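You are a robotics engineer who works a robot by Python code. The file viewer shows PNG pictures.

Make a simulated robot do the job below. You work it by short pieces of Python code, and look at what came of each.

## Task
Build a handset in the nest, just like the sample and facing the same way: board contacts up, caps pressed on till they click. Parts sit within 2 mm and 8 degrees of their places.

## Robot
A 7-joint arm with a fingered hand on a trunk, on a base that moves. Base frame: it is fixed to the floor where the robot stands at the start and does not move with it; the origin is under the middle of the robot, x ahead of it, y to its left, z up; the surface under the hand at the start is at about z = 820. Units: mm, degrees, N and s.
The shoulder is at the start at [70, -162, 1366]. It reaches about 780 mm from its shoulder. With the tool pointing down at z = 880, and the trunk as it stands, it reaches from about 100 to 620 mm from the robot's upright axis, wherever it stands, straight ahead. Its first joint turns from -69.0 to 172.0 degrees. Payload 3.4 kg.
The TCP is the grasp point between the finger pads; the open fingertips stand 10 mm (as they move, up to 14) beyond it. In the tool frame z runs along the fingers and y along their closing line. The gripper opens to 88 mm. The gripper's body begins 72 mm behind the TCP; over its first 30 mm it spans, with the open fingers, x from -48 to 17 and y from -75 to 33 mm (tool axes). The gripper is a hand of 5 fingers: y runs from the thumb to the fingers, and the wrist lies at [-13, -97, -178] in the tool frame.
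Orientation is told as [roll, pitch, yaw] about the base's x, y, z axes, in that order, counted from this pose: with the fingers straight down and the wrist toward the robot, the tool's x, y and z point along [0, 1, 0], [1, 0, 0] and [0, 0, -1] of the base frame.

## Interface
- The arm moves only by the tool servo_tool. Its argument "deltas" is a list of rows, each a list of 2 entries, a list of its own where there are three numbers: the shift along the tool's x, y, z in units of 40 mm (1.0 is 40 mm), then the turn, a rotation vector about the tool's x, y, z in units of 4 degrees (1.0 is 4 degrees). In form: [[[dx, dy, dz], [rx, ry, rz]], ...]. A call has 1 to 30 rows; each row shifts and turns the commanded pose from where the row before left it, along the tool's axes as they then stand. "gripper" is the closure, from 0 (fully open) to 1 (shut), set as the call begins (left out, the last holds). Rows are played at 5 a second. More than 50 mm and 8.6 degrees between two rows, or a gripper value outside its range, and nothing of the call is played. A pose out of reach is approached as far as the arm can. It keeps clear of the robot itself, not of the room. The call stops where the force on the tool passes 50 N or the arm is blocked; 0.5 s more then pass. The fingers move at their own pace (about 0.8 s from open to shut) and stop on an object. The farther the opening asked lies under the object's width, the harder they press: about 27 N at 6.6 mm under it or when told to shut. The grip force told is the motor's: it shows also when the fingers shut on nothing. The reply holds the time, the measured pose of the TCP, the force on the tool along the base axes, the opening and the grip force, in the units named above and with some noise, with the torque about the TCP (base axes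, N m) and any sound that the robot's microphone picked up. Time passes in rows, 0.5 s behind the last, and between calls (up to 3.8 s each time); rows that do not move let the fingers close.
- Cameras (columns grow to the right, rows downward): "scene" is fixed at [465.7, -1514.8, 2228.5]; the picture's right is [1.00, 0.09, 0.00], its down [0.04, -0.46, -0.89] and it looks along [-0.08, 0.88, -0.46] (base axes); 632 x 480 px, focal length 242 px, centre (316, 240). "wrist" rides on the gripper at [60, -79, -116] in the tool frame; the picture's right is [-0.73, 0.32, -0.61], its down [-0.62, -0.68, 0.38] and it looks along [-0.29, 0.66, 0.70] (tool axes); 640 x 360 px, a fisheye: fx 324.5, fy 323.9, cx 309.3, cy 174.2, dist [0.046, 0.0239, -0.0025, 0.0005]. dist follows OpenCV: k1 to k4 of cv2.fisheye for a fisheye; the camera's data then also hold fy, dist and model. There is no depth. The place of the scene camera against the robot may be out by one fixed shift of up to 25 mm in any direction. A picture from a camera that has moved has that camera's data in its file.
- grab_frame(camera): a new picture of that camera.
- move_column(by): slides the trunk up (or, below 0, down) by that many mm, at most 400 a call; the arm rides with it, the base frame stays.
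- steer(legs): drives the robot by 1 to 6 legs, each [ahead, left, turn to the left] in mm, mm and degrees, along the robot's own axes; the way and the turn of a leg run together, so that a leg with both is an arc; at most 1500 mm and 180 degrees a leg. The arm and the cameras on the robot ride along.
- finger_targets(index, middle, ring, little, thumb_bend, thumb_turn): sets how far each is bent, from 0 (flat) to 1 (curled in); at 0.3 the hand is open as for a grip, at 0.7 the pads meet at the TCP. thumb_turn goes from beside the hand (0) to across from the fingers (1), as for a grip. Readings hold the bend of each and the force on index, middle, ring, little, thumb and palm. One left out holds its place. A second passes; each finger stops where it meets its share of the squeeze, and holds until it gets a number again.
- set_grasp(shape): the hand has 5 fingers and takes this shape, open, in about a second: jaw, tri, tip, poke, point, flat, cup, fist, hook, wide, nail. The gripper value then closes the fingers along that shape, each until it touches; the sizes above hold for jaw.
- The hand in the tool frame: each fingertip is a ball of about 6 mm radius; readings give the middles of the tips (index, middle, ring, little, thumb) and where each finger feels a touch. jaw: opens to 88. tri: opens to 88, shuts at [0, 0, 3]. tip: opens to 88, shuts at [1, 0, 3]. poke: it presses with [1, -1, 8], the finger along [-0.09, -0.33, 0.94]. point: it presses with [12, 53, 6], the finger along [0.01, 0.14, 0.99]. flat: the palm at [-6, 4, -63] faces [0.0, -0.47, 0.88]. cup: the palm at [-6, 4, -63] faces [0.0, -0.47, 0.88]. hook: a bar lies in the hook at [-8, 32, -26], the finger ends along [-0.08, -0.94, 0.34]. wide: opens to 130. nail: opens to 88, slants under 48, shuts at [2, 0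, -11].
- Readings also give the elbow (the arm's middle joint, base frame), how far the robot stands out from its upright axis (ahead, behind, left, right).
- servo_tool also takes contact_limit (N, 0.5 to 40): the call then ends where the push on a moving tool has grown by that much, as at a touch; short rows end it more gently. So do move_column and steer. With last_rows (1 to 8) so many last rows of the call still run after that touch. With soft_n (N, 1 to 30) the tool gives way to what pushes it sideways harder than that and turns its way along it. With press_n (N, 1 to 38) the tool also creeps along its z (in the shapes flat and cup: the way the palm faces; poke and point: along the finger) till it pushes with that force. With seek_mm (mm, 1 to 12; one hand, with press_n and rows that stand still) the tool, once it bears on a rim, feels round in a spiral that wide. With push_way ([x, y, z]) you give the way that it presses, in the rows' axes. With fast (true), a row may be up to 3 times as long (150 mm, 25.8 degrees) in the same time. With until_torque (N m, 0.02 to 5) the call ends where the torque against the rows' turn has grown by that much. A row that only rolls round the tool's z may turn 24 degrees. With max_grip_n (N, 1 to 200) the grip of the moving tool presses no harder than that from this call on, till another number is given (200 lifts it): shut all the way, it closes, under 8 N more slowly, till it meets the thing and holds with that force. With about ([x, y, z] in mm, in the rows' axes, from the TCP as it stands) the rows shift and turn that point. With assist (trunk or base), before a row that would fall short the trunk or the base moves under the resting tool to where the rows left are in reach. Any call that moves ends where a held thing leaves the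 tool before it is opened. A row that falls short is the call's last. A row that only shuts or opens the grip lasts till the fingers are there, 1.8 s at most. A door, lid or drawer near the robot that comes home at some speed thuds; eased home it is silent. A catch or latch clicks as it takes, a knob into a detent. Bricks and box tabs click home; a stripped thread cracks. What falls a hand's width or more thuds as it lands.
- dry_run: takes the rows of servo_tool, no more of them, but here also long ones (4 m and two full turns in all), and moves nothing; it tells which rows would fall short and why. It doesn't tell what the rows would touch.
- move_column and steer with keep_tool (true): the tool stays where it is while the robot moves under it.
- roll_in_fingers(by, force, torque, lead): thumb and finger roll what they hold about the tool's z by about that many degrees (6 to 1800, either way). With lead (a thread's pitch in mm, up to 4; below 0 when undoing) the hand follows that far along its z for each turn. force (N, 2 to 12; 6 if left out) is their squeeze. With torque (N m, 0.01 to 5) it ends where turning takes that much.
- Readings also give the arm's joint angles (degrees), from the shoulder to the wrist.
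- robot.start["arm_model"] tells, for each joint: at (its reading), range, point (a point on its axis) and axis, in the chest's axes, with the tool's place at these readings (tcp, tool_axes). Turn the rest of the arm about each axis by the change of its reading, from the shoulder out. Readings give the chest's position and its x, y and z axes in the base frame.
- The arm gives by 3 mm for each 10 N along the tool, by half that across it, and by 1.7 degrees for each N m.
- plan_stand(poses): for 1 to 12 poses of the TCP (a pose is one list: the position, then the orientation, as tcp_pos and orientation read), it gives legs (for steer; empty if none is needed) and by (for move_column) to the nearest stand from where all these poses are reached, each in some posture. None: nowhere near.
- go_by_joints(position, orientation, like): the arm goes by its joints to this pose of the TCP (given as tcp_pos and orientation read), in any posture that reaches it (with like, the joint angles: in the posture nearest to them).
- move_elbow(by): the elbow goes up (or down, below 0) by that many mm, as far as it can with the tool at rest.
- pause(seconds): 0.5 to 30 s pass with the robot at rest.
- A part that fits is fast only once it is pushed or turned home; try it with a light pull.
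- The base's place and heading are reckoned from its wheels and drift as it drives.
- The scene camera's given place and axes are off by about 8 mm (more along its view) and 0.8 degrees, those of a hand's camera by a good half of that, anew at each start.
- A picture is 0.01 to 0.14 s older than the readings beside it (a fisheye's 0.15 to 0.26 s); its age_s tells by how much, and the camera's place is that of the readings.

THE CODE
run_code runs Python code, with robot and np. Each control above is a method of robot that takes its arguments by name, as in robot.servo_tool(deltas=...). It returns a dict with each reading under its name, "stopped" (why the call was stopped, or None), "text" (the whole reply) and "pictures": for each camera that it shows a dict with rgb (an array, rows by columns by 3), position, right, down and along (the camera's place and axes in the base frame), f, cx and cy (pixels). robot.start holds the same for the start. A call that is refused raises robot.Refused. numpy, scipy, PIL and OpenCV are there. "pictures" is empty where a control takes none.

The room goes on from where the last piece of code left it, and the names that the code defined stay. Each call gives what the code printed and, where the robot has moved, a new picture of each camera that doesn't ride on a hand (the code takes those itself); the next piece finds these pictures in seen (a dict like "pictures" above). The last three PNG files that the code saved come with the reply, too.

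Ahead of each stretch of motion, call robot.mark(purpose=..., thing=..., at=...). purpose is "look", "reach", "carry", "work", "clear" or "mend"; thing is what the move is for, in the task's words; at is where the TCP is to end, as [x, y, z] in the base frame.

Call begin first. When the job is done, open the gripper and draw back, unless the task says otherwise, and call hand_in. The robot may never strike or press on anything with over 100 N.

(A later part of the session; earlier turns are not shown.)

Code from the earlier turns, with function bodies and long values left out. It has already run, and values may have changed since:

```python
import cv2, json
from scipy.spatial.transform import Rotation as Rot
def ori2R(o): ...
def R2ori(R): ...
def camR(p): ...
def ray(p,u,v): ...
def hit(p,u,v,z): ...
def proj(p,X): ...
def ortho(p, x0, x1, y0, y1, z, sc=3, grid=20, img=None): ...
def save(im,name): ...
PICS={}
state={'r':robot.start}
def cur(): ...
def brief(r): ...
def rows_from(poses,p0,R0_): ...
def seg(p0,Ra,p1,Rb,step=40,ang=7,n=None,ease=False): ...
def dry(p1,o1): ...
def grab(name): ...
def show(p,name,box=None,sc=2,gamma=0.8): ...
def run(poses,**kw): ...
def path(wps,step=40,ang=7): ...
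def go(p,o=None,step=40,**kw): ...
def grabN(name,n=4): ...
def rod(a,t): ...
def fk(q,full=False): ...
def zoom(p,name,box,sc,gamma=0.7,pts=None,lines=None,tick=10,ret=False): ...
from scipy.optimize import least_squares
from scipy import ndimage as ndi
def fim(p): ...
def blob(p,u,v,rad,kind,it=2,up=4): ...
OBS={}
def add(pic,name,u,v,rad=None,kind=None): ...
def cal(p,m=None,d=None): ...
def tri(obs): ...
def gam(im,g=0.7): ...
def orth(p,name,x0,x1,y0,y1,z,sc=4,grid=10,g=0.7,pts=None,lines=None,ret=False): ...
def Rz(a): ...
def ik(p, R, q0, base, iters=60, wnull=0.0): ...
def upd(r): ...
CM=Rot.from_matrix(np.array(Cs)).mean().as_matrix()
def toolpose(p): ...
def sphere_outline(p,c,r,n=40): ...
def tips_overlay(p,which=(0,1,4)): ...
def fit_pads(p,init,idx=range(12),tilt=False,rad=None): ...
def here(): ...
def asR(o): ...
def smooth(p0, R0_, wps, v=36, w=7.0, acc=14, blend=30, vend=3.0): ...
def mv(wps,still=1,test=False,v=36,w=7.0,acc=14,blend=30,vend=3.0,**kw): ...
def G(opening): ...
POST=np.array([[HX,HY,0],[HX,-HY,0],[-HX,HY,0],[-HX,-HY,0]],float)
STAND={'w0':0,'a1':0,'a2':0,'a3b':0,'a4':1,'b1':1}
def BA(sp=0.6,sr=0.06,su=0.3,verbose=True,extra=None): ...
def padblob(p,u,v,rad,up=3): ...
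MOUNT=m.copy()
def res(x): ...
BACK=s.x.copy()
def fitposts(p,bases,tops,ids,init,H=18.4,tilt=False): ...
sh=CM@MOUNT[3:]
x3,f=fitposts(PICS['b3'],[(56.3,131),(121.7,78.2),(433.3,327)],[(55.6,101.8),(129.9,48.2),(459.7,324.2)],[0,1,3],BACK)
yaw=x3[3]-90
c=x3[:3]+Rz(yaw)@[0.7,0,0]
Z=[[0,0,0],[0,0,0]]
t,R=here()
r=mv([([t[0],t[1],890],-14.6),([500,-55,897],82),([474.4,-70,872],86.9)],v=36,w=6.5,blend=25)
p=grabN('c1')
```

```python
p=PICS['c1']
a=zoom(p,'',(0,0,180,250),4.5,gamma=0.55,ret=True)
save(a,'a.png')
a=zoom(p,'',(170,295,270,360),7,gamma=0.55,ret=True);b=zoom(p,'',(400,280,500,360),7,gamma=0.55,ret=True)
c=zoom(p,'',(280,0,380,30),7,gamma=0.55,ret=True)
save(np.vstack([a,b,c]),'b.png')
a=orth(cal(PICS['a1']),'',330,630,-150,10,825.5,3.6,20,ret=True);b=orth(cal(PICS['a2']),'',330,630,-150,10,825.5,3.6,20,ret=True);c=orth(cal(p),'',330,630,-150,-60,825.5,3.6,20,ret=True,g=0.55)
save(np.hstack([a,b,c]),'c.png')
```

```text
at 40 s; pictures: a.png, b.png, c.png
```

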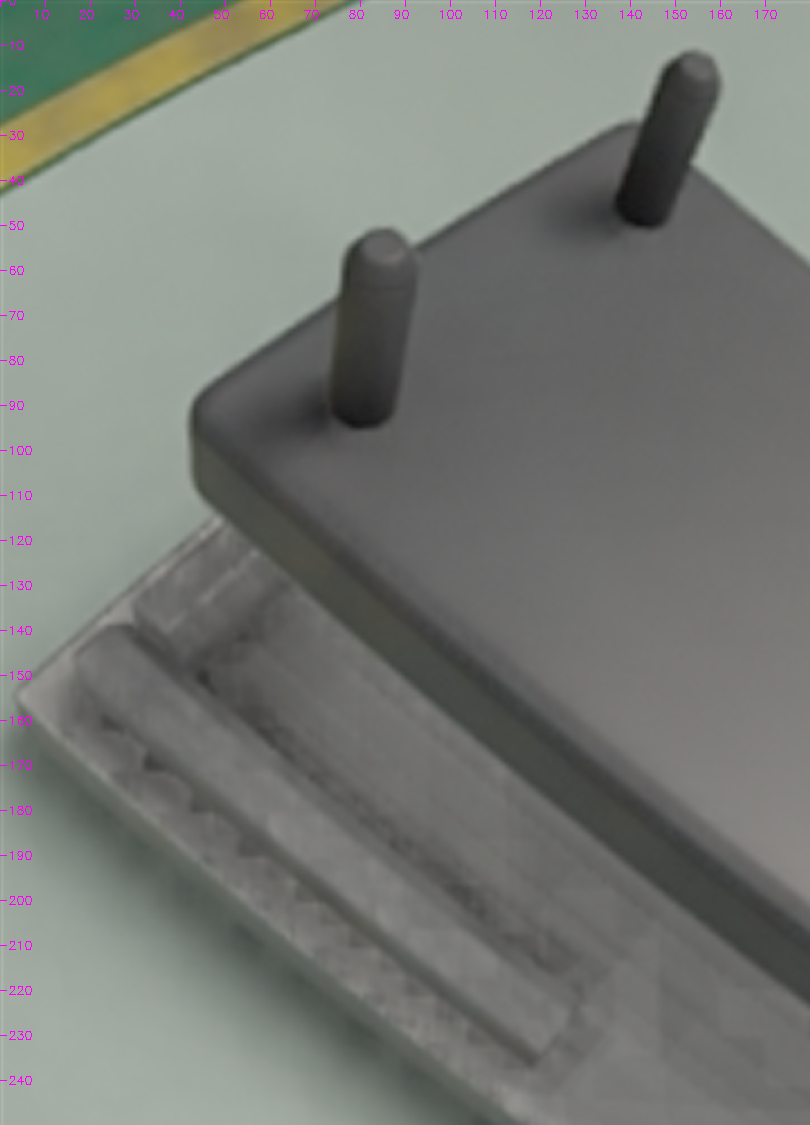

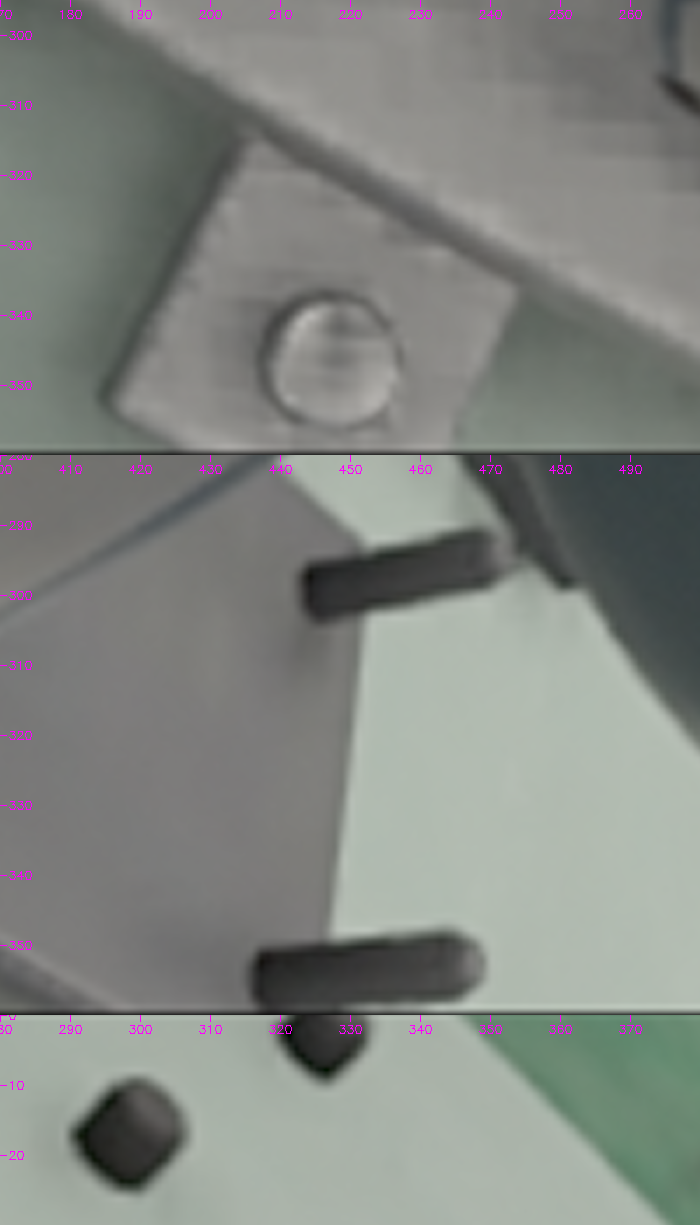

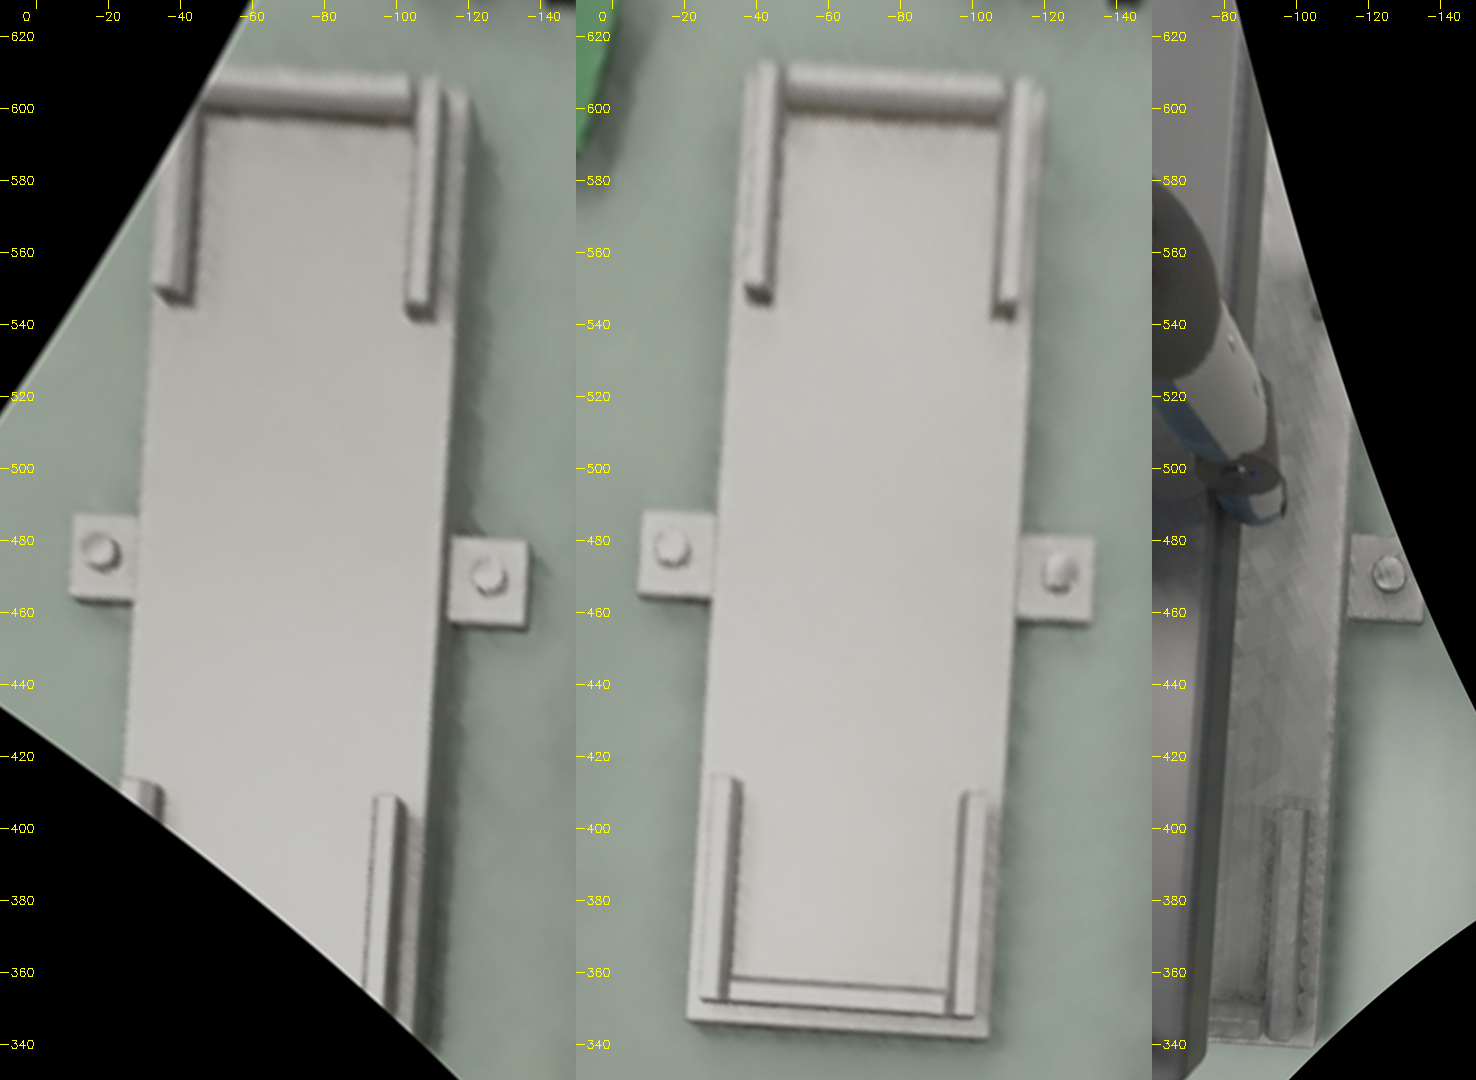

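```python
def line3(a,b,n=None,step=3):
    a=np.array(a,float);b=np.array(b,float)
    n=n or max(3,int(np.linalg.norm(b-a)/step)); return a+np.linspace(0,1,n)[:,None]*(b-a)
def circ3(c,r,a0=0,a1=360,n=24):
    t=np.radians(np.linspace(a0,a1,n,endpoint=(a1-a0)<360)); return np.array(c,float)+r*np.stack([np.cos(t),np.sin(t),0*t],1)
def measure(im,uv,rng,mask=None,pol=0,chan=None,thr=2.5):
    T=np.gradient(uv,axis=0);T/=np.linalg.norm(T,axis=1,keepdims=True)+1e-9
    N=np.stack([-T[:,1],T[:,0]],1)
    g=np.arange(-rng-1.5,rng+1.51,0.25)
    prof=0
    for o in (-1,0,1):
        Q=uv[:,None,:]+g[None,:,None]*N[:,None,:]+o*0.8*T[:,None,:]
        prof=prof+cv2.remap(im,Q[...,0].astype(np.float32),Q[...,1].astype(np.float32),cv2.INTER_CUBIC,borderMode=cv2.BORDER_REPLICATE)/3
    d=ndi.gaussian_filter1d(prof,2.0,axis=1,order=1)*4
    if chan is not None: d=(d@np.array(chan,float))[...,None]
    mag=np.linalg.norm(d,axis=2) if pol==0 else np.maximum(0,pol*d.sum(2))/np.sqrt(d.shape[2])
    pk=np.zeros_like(mag,bool);pk[:,1:-1]=(mag[:,1:-1]>=mag[:,:-2])&(mag[:,1:-1]>mag[:,2:])
    sc=mag*pk*np.exp(-0.5*(g/rng)**2)*(np.abs(g)<=rng)
    k=np.clip(sc.argmax(1),1,len(g)-2);i=np.arange(len(uv))
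    a,b,c=mag[i,k-1],mag[i,k],mag[i,k+1]
    off=g[k]+0.25*np.clip(0.5*(a-c)/(a-2*b+c-1e-9),-1,1)
    ok=(sc.max(1)>thr)&(uv[:,0]>2)&(uv[:,0]<637)&(uv[:,1]>2)&(uv[:,1]<357)
    if mask is not None:
        ok&=~mask[np.clip(uv[:,1].round().astype(int),0,359),np.clip(uv[:,0].round().astype(int),0,639)]
    return uv+off[:,None]*N,N,ok
def handmask(extra=()):
    m=np.zeros((360,640),np.uint8)
    cv2.fillPoly(m,[np.array([(295,170),(320,135),(360,110),(425,85),(520,105),(640,160),(640,360),(520,360),(485,320),(462,272),(390,318),(355,330),(320,345),(255,345),(250,305),(275,265),(325,255),(340,222),(320,212)],np.int32)],1)
    for e in extra: cv2.fillPoly(m,[np.array(e,np.int32)],1)
    return m>0
HM=handmask()
def efit(views,x0,prior=None,rngs=(4,2.5,1.5,1.5),thr=2.5):
    # views: list of (calibrated pic, model fn(x)->list of curves or (curve,opts), mask)
    x=np.array(x0,float)
    def un(c): return c if isinstance(c,tuple) else (c,{})
    for rng in rngs:
        M=[]
        for q,fn,mask in views:
            im=fim(q); M.append([measure(im,proj(q,un(c)[0]),rng,mask,**{'thr':thr,**un(c)[1]}) for c in fn(x)])
        def res(x,split=False):
            out=[]
            for (q,fn,mask),mm in zip(views,M):
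                for c,(pt,N,ok) in zip(fn(x),mm):
                    out.append(((proj(q,un(c)[0])-pt)*N).sum(1)[ok])
            if split: return out
            if prior: out.append(prior(x))
            return np.concatenate(out)
        s=least_squares(res,x,loss='cauchy' if rng<3 else 'soft_l1',f_scale=0.4,x_scale='jac'); x=s.x
    parts=res(x,True)
    info={'n':sum(map(len,parts)),'mad':float(np.median(np.abs(np.concatenate(parts)))),'parts':[(len(a),round(float(np.median(a)),2) if len(a) else None) for a in parts],
          'lines':[[proj(q,un(c)[0]) for c in fn(x)] for q,fn,mask in views],'pts':[np.concatenate([pt[ok] for pt,N,ok in mm]) for mm in M]}
    try: info['sd']=np.sqrt(np.diag(np.linalg.inv(s.jac.T@s.jac)))*0.4
    except Exception: info['sd']=None
    return x,info
def poseR(x): return Rz(x[3])@(Rot.from_rotvec([x[4],x[5],0],degrees=True).as_matrix() if len(x)>5 else np.eye(3))
def postcurves(q,c,R,ids=(0,1,2,3),z0=1.5,z1=14.5,r=2.5,H=18.4,top=True,n=7):
    out=[]
    for i in ids:
        b=c+R@POST[i]; ax=R[:,2]; d=b-q['position']; d-=ax*(d@ax); d/=np.linalg.norm(d); s=np.cross(ax,d)
        out.append(line3(b+s*r+ax*z0,b+s*r+ax*z1,n)); out.append(line3(b-s*r+ax*z0,b-s*r+ax*z1,n))
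        if z0<3:
            t=np.radians(np.linspace(-60,60,7)); out.append(b+r*(-np.outer(np.cos(t),d)+np.outer(np.sin(t),s)))
        if top:
            t=np.radians(np.linspace(-45,45,5)); out.append(b+ax*H+1.3*(np.outer(np.cos(t),d)+np.outer(np.sin(t),s)))
    return out
p=PICS['c1'];q=cal(p);t,R=toolpose(p)
x,f=fitposts(p,[(80.7,89.5),(142.7,45.5),(445.3,299.8),(438.3,354.8)],[(85,55.3),(154.3,14.8),(472,294),(467.7,352.8)],[0,1,3,2],[472,-69,874,176.4],tilt=True);print(x.round(2),f.round(1))
xx,info=efit([(q,lambda x:postcurves(q,x[:3],poseR(x),r=x[6],H=x[7]),None)],np.r_[x,2.5,18.4],rngs=(2,1.5,1.5));print(xx.round(2),info['n'],info['mad'],info['sd'].round(2))
HELD=xx.copy()
def nestm(x):
    c=np.r_[x[:2],x[2]];R=Rz(x[3])
    return [k@R.T+c for k in [line3((-128,-42,0),(38,-42,0),50),line3((-131,-39,0),(-131,-18,0),12)]]
xn,inf2=efit([(q,nestm,HM)],[472.8,-70.6,825.5,-3.2],prior=lambda x:np.array([(x[2]-825.5)*100]));print(xn.round(2),inf2['parts'],inf2['mad'])
zoom(p,'a.png',(0,0,480,360),2.8,gamma=0.55,lines=info['lines'][0]+inf2['lines'][0])
OBS[('c1','boltR')]=np.array([217.5,346.6]);OBS[('c1','tabR0')]=np.array([184.5,352.3])
add('c1','cap2',298.5,17,12,'darkg');STAND['c1']=1
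for n in ('boltR','cap2'): print(n,tri([(cal(PICS[a]),v) for (a,b),v in OBS.items() if b==n]).round(1))
```

```text
[470.24 -69.5  873.45 175.83   0.5    0.91] [-0.3 -0.4  0.1  0.4  0.3 -0.3  0.2  0.1 -0.1  0.2  0.3 -0.  -0.2  0.1 -0.3 -0.1  0.   0. ]
[470.26 -69.51 873.26 175.82   0.88   0.83   2.86  19.25] 95 0.11241537381207618 [0.14 0.1  0.13 0.08 0.16 0.11 0.03 0.1 ]
[471.79 -70.58 825.5   -3.24] [(46, 0.01), (12, 0.02)] 0.11855414271965914
boltR [ 471.7 -124.9  823.8]
cap2 [412.2 156.3 824.3]
at 40 s; pictures: a.png
```

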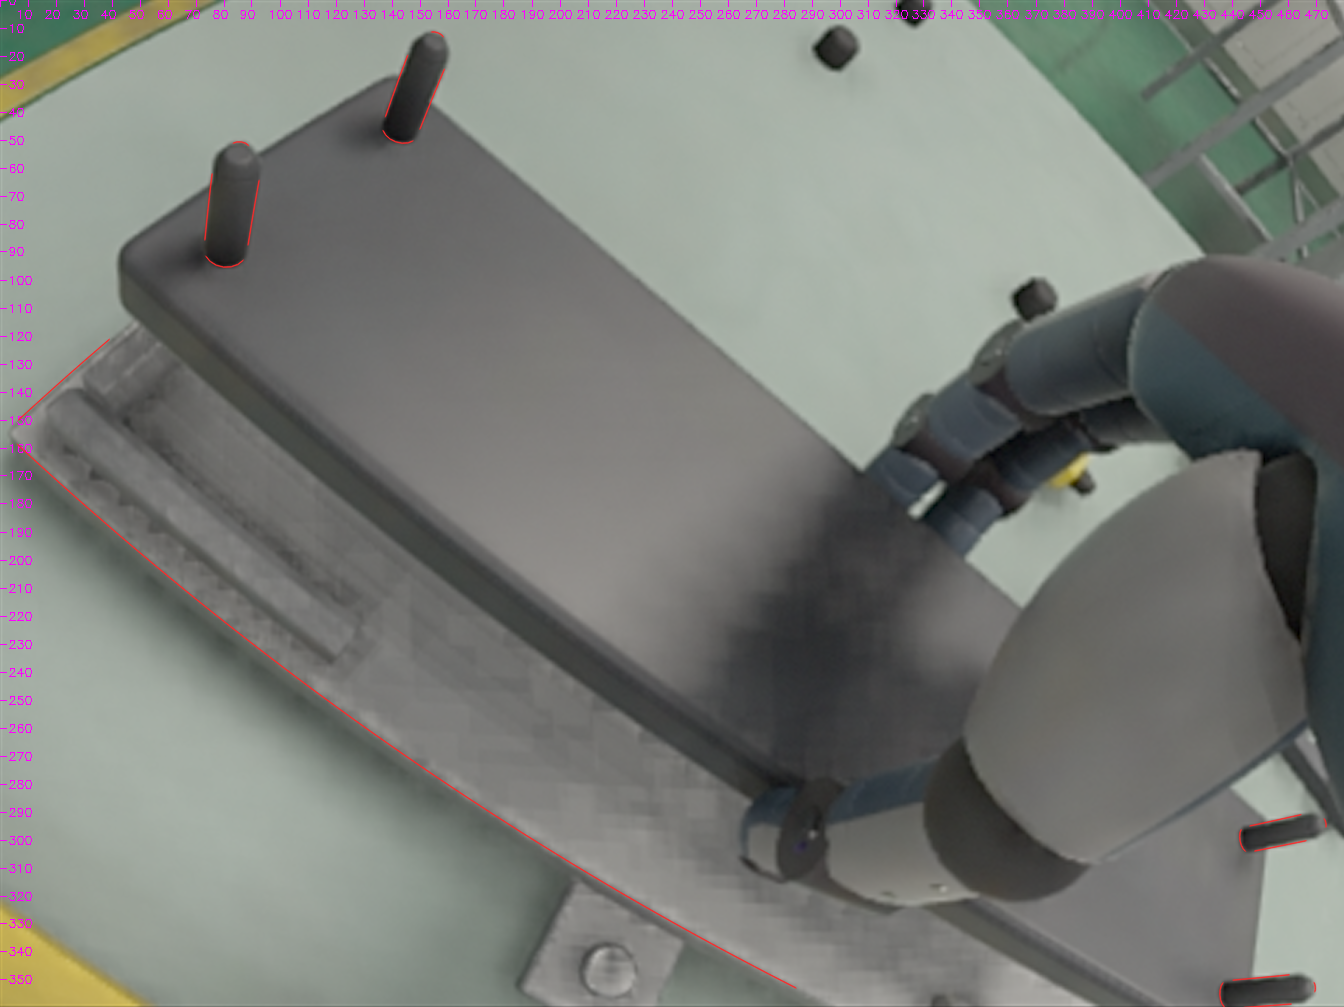

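```python
def target(p,xobj,c,Rt):
    t,R=toolpose(p); Ro=poseR(xobj); D=Rt@Ro.T
    return np.array(c,float)+D@(t-xobj[:3]),D@R
NEST=np.array([472.4,-70.5,824.8,-3.22])
tA,RA=target(PICS['c1'],HELD,[NEST[0],NEST[1],850],Rz(180+NEST[3])); print(tA,R2ori(RA))
robot.mark(purpose='carry',thing='back plate',at=[float(tA[0]),float(tA[1]),836.5])
r=mv([(tA,RA)],v=12,acc=6,vend=2,still=2)
p=grabN('c2'); q=cal(p)
t,R=toolpose(p); t1,R1=toolpose(PICS['c1'])
def carry(x,p1,p2):
    t1,R1=toolpose(p1);t2,R2=toolpose(p2);D=R2@R1.T
    c=t2+D@(x[:3]-t1);Ro=D@poseR(x); yaw=np.degrees(np.arctan2(Ro[1,0],Ro[0,0])); rv=Rot.from_matrix(Rz(-yaw)@Ro).as_rotvec(degrees=True)
    return np.r_[c,yaw,rv[:2]]
x0=carry(HELD[:6],PICS['c1'],p);print(x0.round(2))
H2,info=efit([(q,lambda x:postcurves(q,x[:3],poseR(x),r=2.86,H=19.25),None)],x0,rngs=(2,1.5,1.5));print(H2.round(2),info['n'],info['mad'])
xn,inf2=efit([(q,nestm,HM),(cal(PICS['c1']),nestm,HM)],[472.0,-70.6,825.5,-3.2],prior=lambda x:np.array([(x[2]-825)*1]));print(xn.round(2),inf2['parts'],inf2['mad'])
zoom(p,'a.png',(0,0,480,360),2.8,gamma=0.55,lines=info['lines'][0]+inf2['lines'][0])
```

```text
[474.04827334 -69.60318304 848.11728382] [ 0.54205235 -0.81523182 87.33123115]
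t 41.3 stop None tcp [475.4, -70.8, 849.4] ori [0.4, -0.5, 87.8] F [0.1, -0.7, -1.4] T [-0.02, -0.03, -0.02] open 50.0 gf 15.2
  cam-tcp [475.05 -70.19 849.09] [ 0.43 -0.53 87.74] q [70.8, 103.6, -110.7, 110.9, 125.7, -27.0, -70.5]
[473.41 -71.09 850.98 177.19   0.29   0.11]
[473.42 -71.11 850.96 177.19   0.34   0.1 ] 95 0.1141454481939216
[478.23 -73.24 836.1   -3.29] [(41, 0.12), (11, -0.27), (44, -0.07), (11, 0.17)] 0.226521540394108
at 41 s; pictures: scene, a.png
```

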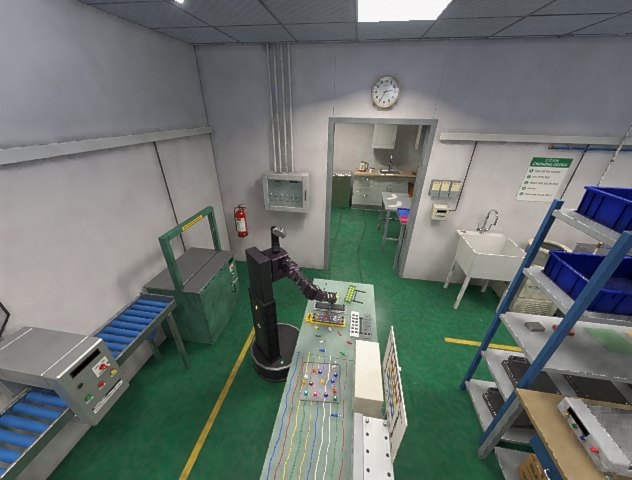

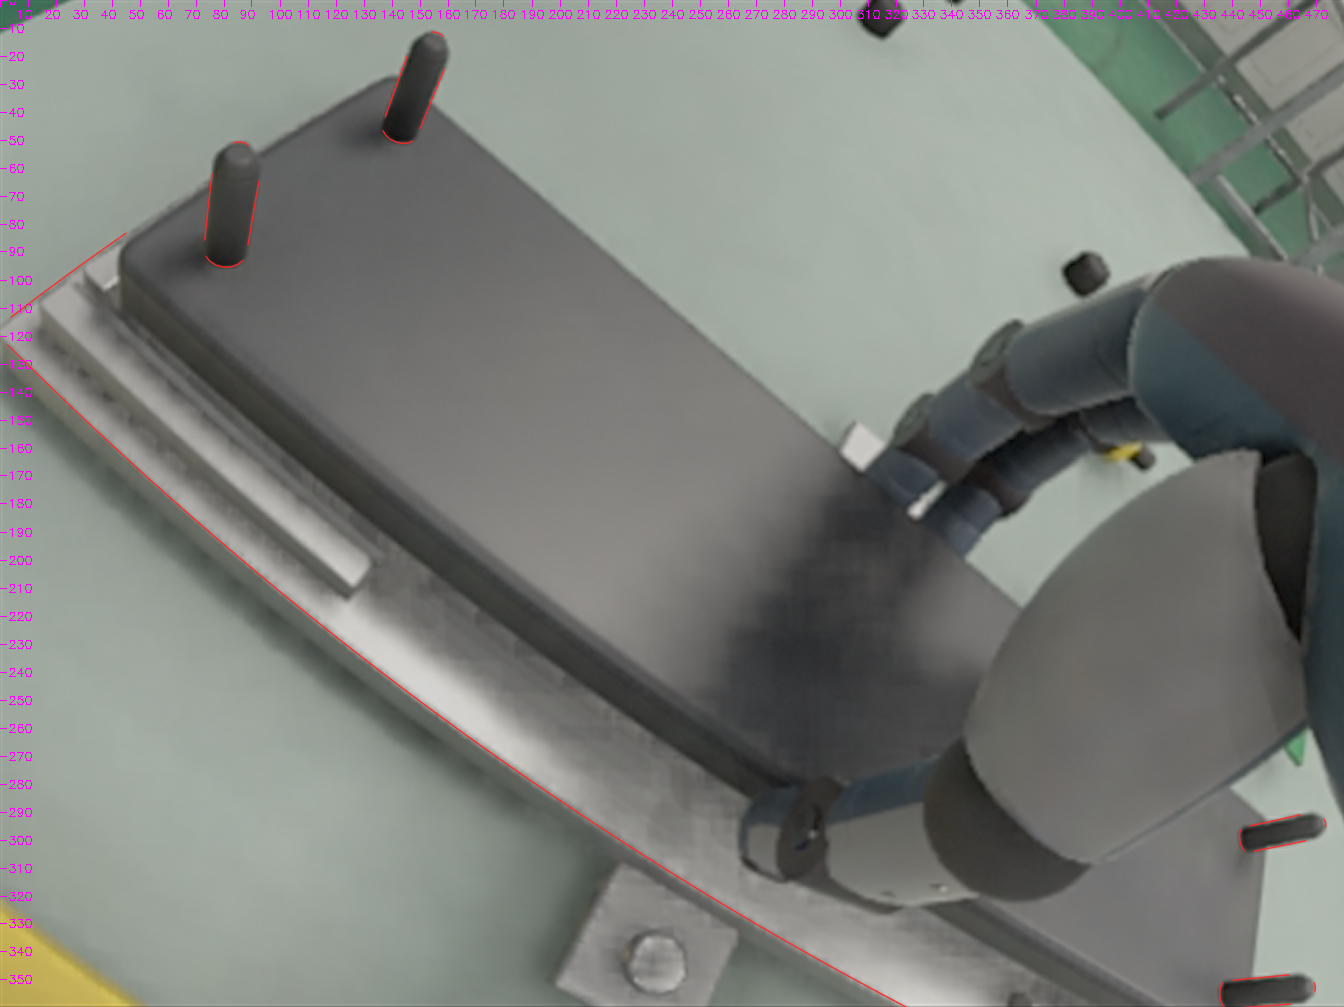

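```python
ims=[orth(cal(PICS[n]),'',330,560,-140,-70,825,5.5,10,ret=True,g=0.6) for n in ('a2','c1','c2')]
save(np.hstack(ims),'a.png')
zoom(PICS['c2'],'b.png',(0,70,140,230),7,gamma=0.6)
```

```text
at 41 s; pictures: a.png, b.png
```

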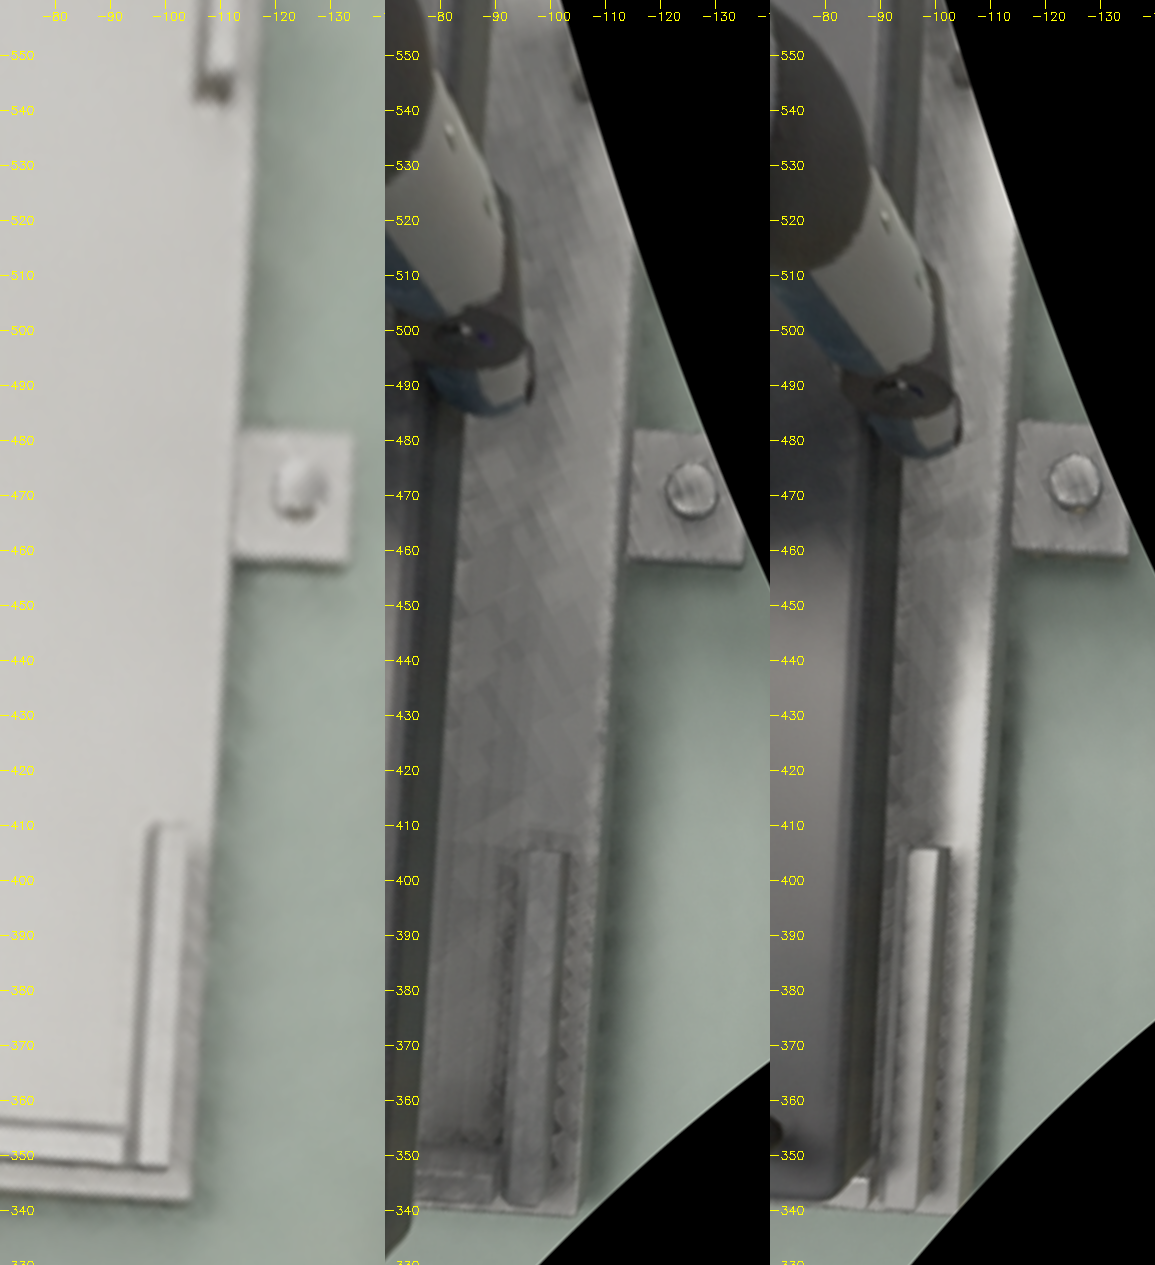

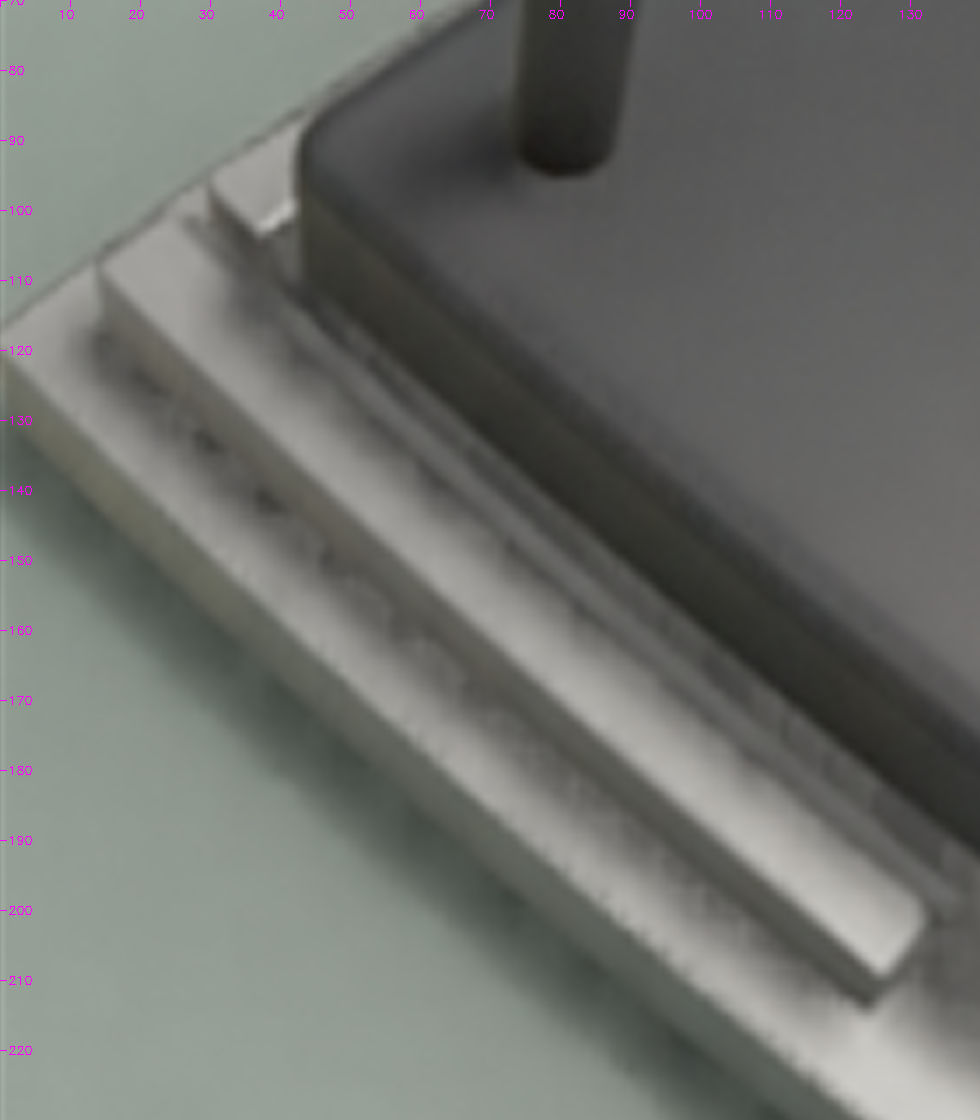

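```python
r=upd(robot.pause(seconds=0.5))
p=grabN('c3'); print(toolpose(p)[0],R2ori(toolpose(p)[1]),toolpose(PICS['c2'])[0])
def shift(pa,pb,box):
    x0,y0,x1,y1=box
    a=fim(pa)[y0:y1,x0:x1].mean(2).astype(np.float32);b=fim(pb)[y0:y1,x0:x1].mean(2).astype(np.float32)
    W=np.eye(2,3,dtype=np.float32)
    cc,W=cv2.findTransformECC(a,b,W,cv2.MOTION_TRANSLATION,(3,100,1e-5),None,1); return W[:,2].round(2),round(cc,3)
print(shift(PICS['c2'],p,(200,320,262,358)),shift(PICS['c2'],p,(370,84,402,112)))
```

```text
t 41.8 stop None tcp [475.4, -70.9, 849.5] ori [0.4, -0.5, 87.8] F [-0.6, -0.5, -0.8] T [0.0, -0.03, 0.02] open 50.0 gf 15.9
[475.08048217 -70.24201954 849.07462981] [ 0.43275371 -0.51465253 87.71778966] [475.05358552 -70.19170532 849.09441656]
(array([-0.19, -0.05], dtype=float32), 0.984) (array([-0.39,  0.05], dtype=float32), 0.981)
at 42 s; pictures: scene
```

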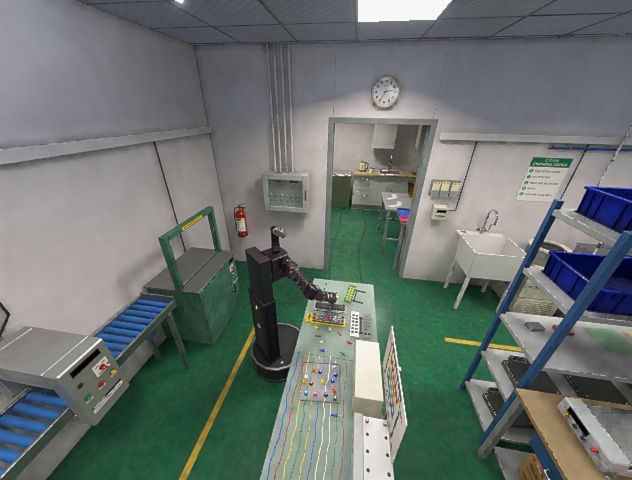

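```python
for n,p in PICS.items():
    r=p.get('r',robot.start); pp,RR=fk(r['joint angles']); C=np.array(r['chest axes']).T
    f=C@pp+r['chest position']; t,R=toolpose(p)
    print(n.ljust(4),'fk-cam',(f-t).round(1),'tcp-cam',(np.array(r['tcp_pos'])-t).round(1),'ori fk-cam',(R2ori(C@RR)-R2ori(R)).round(2),'ori tcp-cam',(np.array(r['orientation'])-R2ori(R)).round(2))
```

```text
w0   fk-cam [-0.1  3.2  1.8] tcp-cam [ 0.4  0.  -0.6] ori fk-cam [-0.18 -0.02  0.15] ori tcp-cam [ 0.11  0.01 -0.01]
a1   fk-cam [0.2 1.6 2.3] tcp-cam [-1.1 -0.2  1.8] ori fk-cam [-0.2   0.12  0.04] ori tcp-cam [ 0.02  0.12 -0.09]
a2   fk-cam [-0.1  2.3  0.7] tcp-cam [-0.2 -0.4  1.2] ori fk-cam [-0.24 -0.05  0.13] ori tcp-cam [-0.01 -0.04  0.16]
a3   fk-cam [-0.2  2.6 -1. ] tcp-cam [ 0.1  0.2 -0.7] ori fk-cam [-0.21  0.12  0.04] ori tcp-cam [-0.15 -0.04  0.  ]
a3b  fk-cam [-0.2  2.5 -1. ] tcp-cam [ 0.   0.2 -0.7] ori fk-cam [-0.2   0.11  0.03] ori tcp-cam [ 0.06  0.06 -0.  ]
a4   fk-cam [-2.7  2.   1.3] tcp-cam [-0.9 -1.1  0.1] ori fk-cam [-0.17 -0.14 -0.07] ori tcp-cam [-0.04 -0.11 -0.07]
b1   fk-cam [-2.3  1.7  0.3] tcp-cam [-0.7 -1.3  1.2] ori fk-cam [-0.26 -0.14  0.14] ori tcp-cam [-0.07 -0.12 -0.04]
b2   fk-cam [-1.   0.2  1.6] tcp-cam [ 0.4 -3.1  0.5] ori fk-cam [-0.17 -0.16  0.07] ori tcp-cam [-0.07 -0.06 -0.03]
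b3   fk-cam [-1.5  1.9  2.5] tcp-cam [ 0.  -1.1  1.1] ori fk-cam [-0.12 -0.18  0.18] ori tcp-cam [ 0.11 -0.01  0.11]
b4   fk-cam [-0.8  1.   2.3] tcp-cam [-0.7 -0.7 -0. ] ori fk-cam [-0.05 -0.15  0.04] ori tcp-cam [-0.01 -0.01  0.05]
b5   fk-cam [-0.7  1.9  1.2] tcp-cam [ 0.3 -0.9 -0.4] ori fk-cam [-0.05 -0.09  0.1 ] ori tcp-cam [-0.03 -0.02  0.08]
c1   fk-cam [0.3 0.1 0.3] tcp-cam [ 3.   0.4 -0.4] ori fk-cam [-0.02  0.27  0.11] ori tcp-cam [0.08 0.12 0.13]
c2   fk-cam [-0.9  0.7 -0.2] tcp-cam [ 0.3 -0.6  0.3] ori fk-cam [-0.07  0.16  0.11] ori tcp-cam [-0.03  0.03  0.06]
c3   fk-cam [-0.8  0.2  0. ] tcp-cam [ 0.3 -0.7  0.4] ori fk-cam [-0.04  0.17 -0.04] ori tcp-cam [-0.03  0.01  0.08]
at 42 s; pictures: none, as the robot has not moved
```

```python
NEST=np.array([475.1,-71.2,828.7,-3.25])
p=PICS['c3']
H2,info=efit([(cal(p),lambda x:postcurves(cal(p),x[:3],poseR(x),r=2.86,H=19.25),None)],H2,rngs=(2,1.5));print(H2.round(2))
tA,RA=target(p,H2,[NEST[0],NEST[1],850.5],Rz(180+NEST[3]))
robot.mark(purpose='carry',thing='back plate',at=[float(tA[0]),float(tA[1]),841.0])
r=mv([(tA,RA),(tA-[0,0,10.5],RA)],v=2.5,acc=2,vend=2,blend=0.5,still=1,contact_limit=5)
print(r.get('touch'),r['finger forces'])
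p=grabN('c4');q=cal(p)
x0=carry(H2,PICS['c3'],p);print(x0.round(2))
H3,info=efit([(q,lambda x:postcurves(q,x[:3],poseR(x),r=2.86,H=19.25),None)],x0,rngs=(4,2,1.5));print(H3.round(2),info['n'],info['mad'])
zoom(p,'a.png',(0,0,480,360),2.8,gamma=0.55,lines=info['lines'][0])
```

```text
[473.44 -71.15 850.95 177.17   0.32   0.09]
t 43.5 stop stopped in row 6: the force on the tool changed by as much as was asked; the commanded pose now lies on the row's line, as far along as the tool got tcp [477.5, -70.3, 844.1] ori [0.6, -1.0, 87.2] F [0.2, 0.3, -1.0] T [0.0, 0.0, 0.01] open 50.8 gf 15.9
  cam-tcp [476.51 -68.5  843.75] [ 0.61 -1.12 87.26] q [71.7, 103.1, -112.4, 109.9, 128.1, -26.2, -72.8]
[[7.6, 27.8, 3.7], [-7.8, 28.5, 3.3], None, None, [0.6, -29.4, 3.5]] [7.6, 8.0, 0.0, 0.1, 15.8, 0.1]
[474.87 -69.42 845.63 176.72  -0.28  -0.08]
[475.07 -69.87 845.46 176.47  -0.3   -0.81] 94 0.14972343156505102
at 43 s; pictures: scene, a.png
```

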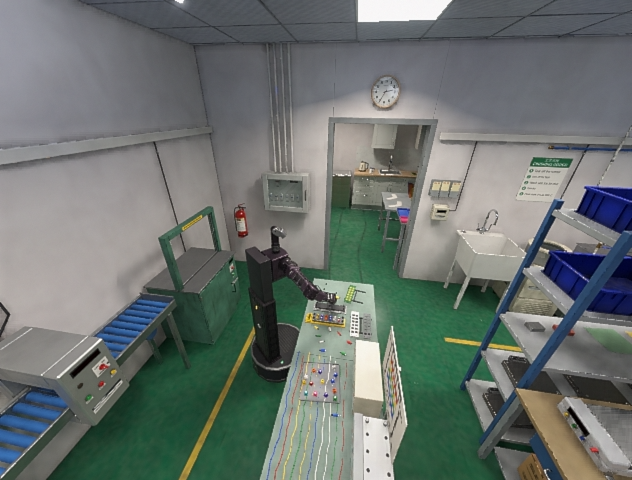

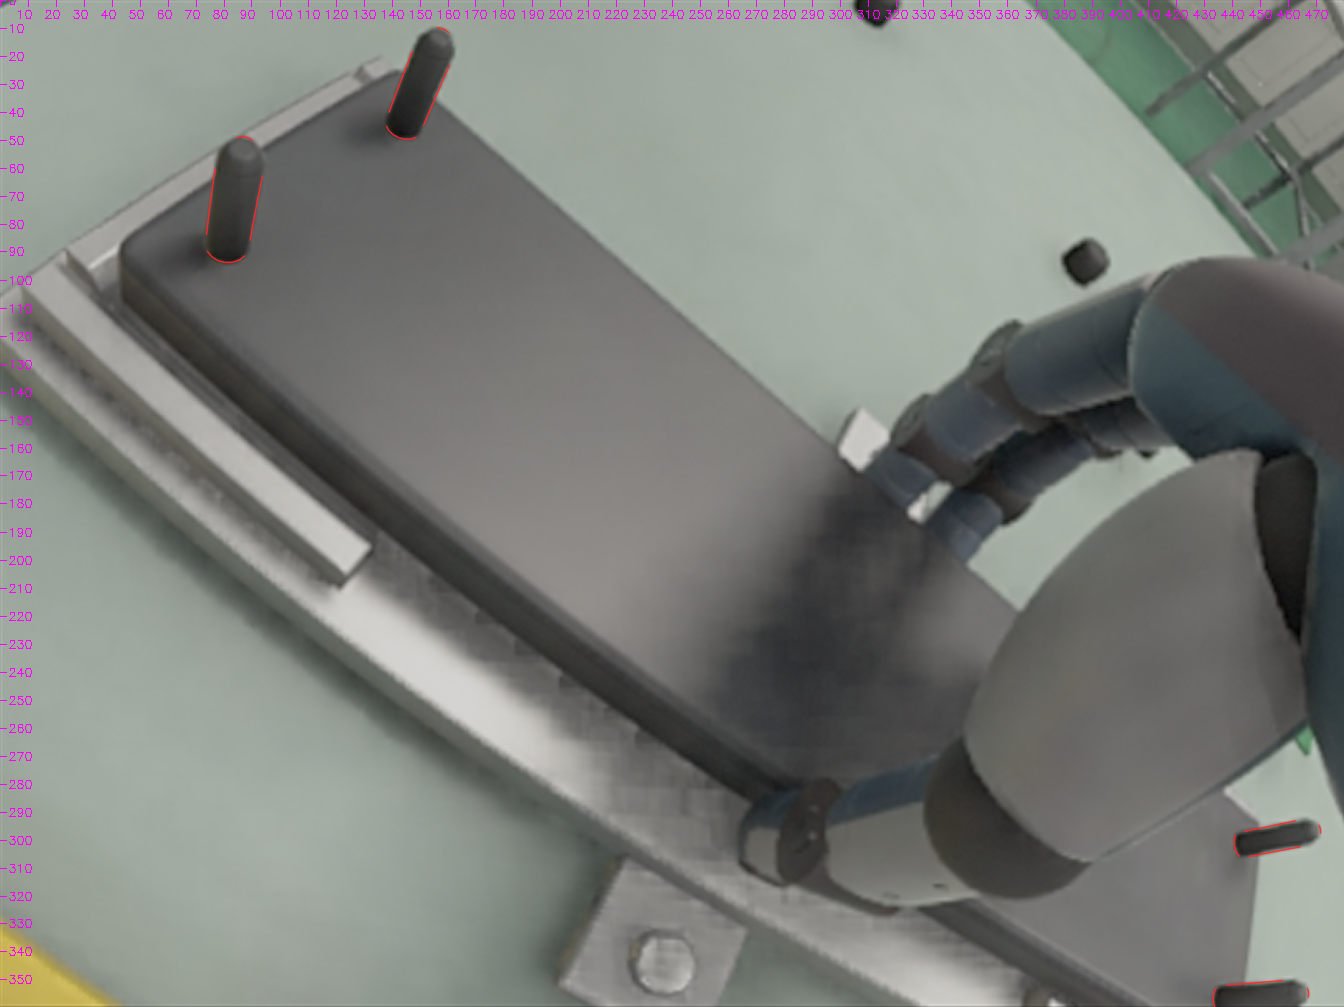

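```python
def nestm2(x,d):
    c=x[:3];R=Rz(x[3])
    W,L,wo,wh,we=d
    cs=[line3((-128,-W,0),(30,-W,0),50),line3((-L,-39,0),(-L,-22,0),8),line3((-122,-wo,wh),(-72,-wo,wh),20),line3((-we,-wo+1,wh),(-we,-wo+4,wh),4),
        line3((-12,-47,-4),(-12,-62,-4),8),line3((12,-47,-4),(12,-56,-4),5),circ3((0,-53.7,-1.5),4.6,n=12)]
    return [k@R.T+c for k in cs]
views=[(cal(PICS['c3']),lambda x:nestm2(NEST,x),HM)]
ND,inf=efit(views,[41.5,131,37,6.5,70],prior=lambda x:np.array([(x[3]-6.5)*10]),rngs=(3,2,1.5));print(ND.round(2),inf['parts'])
for n in ('c1','c2','c3','c4'):
    xn,inf=efit([(cal(PICS[n]),lambda x:nestm2(x,ND),HM)],NEST+([-1.2,0,0,0] if n=='c1' else 0),prior=lambda x:np.array([(x[2]-828.7)*1]),rngs=(4,3,2,1.5));print(n,xn.round(2),inf['parts'],inf['mad'])
zoom(PICS['c4'],'a.png',(0,0,480,360),2.8,gamma=0.55,lines=inf['lines'][0])
```

```text
[ 41.76 131.26  36.5    6.5   69.56] [(41, -0.03), (8, -0.02), (20, 0.02), (2, 0.44), (8, -0.18), (0, None), (12, 0.43)]
c1 [473.48 -71.71 828.69  -3.28] [(47, 0.16), (8, 0.03), (20, -0.08), (1, -0.4), (8, 0.16), (3, -0.33), (12, 0.1)] 0.20814589524582033
c2 [475.21 -71.51 828.95  -3.47] [(43, 0.02), (8, 0.01), (20, -0.02), (2, 0.45), (8, 0.04), (0, None), (12, 0.26)] 0.11855939226508072
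c3 [475.19 -71.51 828.67  -3.44] [(42, 0.03), (8, 0.04), (20, -0.02), (2, 0.25), (8, 0.18), (1, 0.59), (12, 0.35)] 0.1307408229337764
c4 [474.96 -69.97 828.62  -3.41] [(40, 0.03), (7, -0.03), (20, -0.03), (1, 0.37), (8, 0.01), (1, 0.66), (12, -0.03)] 0.10010451518829389
at 43 s; pictures: a.png
```

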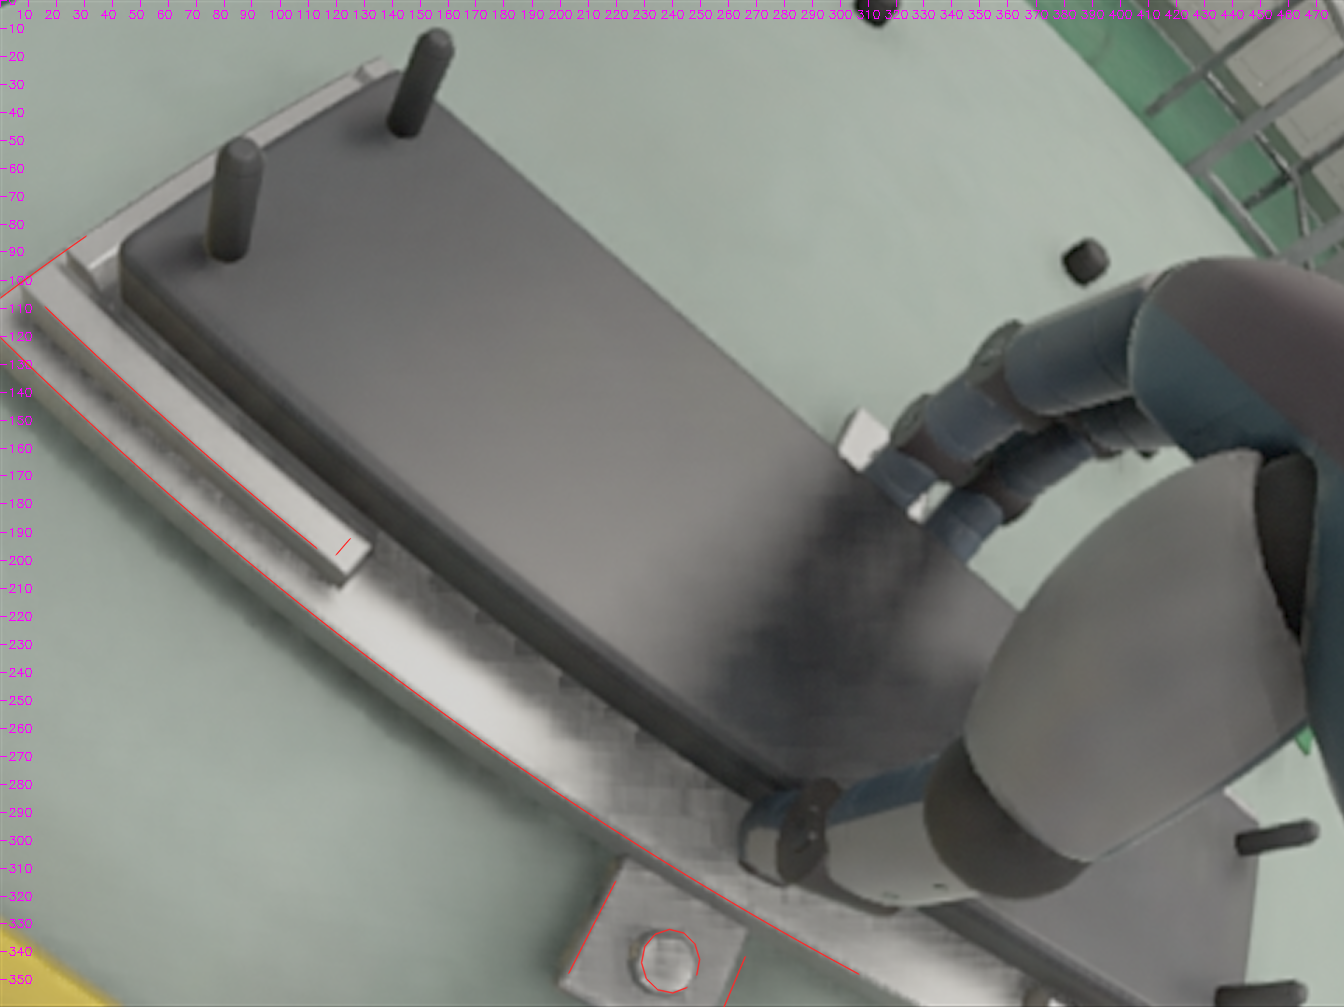

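```python
for n,x0 in (('b1',[727,93.5,843,75.9,0,0]),('b3',[709.3,96.8,843.6,75.1,0,0]),('b4',[709.8,96.3,843.6,75.1,0,0]),('b5',[709.8,96.3,843.6,75.1,0,0])):
    q=cal(PICS[n]); xx,info=efit([(q,lambda x:postcurves(q,x[:3],poseR(x),r=2.86,H=19.25),None)],x0,rngs=(5,3,2,1.5));print(n,xx.round(2),info['n'],round(info['mad'],2))
for n,c in (('c1',[473.48,-71.71,828.69]),('c2',[475.21,-71.51,828.95]),('c3',[475.19,-71.51,828.67]),('c4',[474.96,-69.97,828.62])):
    p=PICS[n];r=p['r']; pp,RR=fk(r['joint angles']); C=np.array(r['chest axes']).T
    f=C@pp+r['chest position']; t,R=toolpose(p); print(n,c,(c+f-t).round(1),(c+np.array(r['tcp_pos'])-t).round(1))
print(state['r']['text'])
```

```text
b1 [726.75  93.33 843.33  76.05  -0.1   -0.34] 89 0.12
b3 [709.15  96.77 843.81  75.17   0.46  -0.14] 78 0.13
b4 [711.15  97.81 842.3   75.02   0.37  -0.07] 97 0.1
b5 [710.59  97.49 843.91  74.62   0.26  -0.08] 94 0.11
c1 [473.48, -71.71, 828.69] [473.8 -71.6 829. ] [476.4 -71.3 828.3]
c2 [475.21, -71.51, 828.95] [474.4 -70.8 828.8] [475.6 -72.1 829.3]
c3 [475.19, -71.51, 828.67] [474.4 -71.3 828.7] [475.5 -72.2 829.1]
c4 [474.96, -69.97, 828.62] [474.5 -70.8 829.6] [476.  -71.8 829. ]
time: 43.5
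tcp_pos: [477.5, -70.3, 844.1]
orientation: [0.6, -1.0, 87.2]
force: [0.2, 0.3, -1.0]
ft_torque: [0.0, 0.0, 0.01]
opening: 50.8
gripper_force: 15.9
shape: tri
bend: [0.47, 0.47, 1.0, 1.0, 0.48, 0.99]
finger forces: [7.6, 8.0, 0.0, 0.1, 15.8, 0.1]
fingertips: [[7.4, 31.0, 3.7], [-8.1, 31.0, 3.3], [-21.3, -3.2, -55.3], [-31.0, -6.5, -59.3], [-0.1, -34.0, 2.8]]
touch: [[7.6, 27.8, 3.7], [-7.8, 28.5, 3.3], -, -, [0.6, -29.4, 3.5]]
joint angles: [71.7, 103.1, -112.4, 109.9, 128.1, -26.2, -72.8]
elbow: [346.6, -316.2, 1187.6]
joints allow a turn about the tool's z of: [10.0, -140.0]
trunk travel left (down, up): [-673.0, 267.0]
robot x, y, heading: [1.7, 1.5, 44.9]
stands out: [342.0, 261.0, 261.0, 541.0]
chest position: [2.1, -4.2, 1186.0]
chest axes: [[0.7094, 0.7048, 0.0005], [-0.7048, 0.7094, 0.0026], [0.0015, -0.0021, 1.0]]
stopped in row 6: the force on the tool changed by as much as was asked; the commanded pose now lies on the row's line, as far along as the tool got
at 43 s; pictures: none, as the robot has not moved
```

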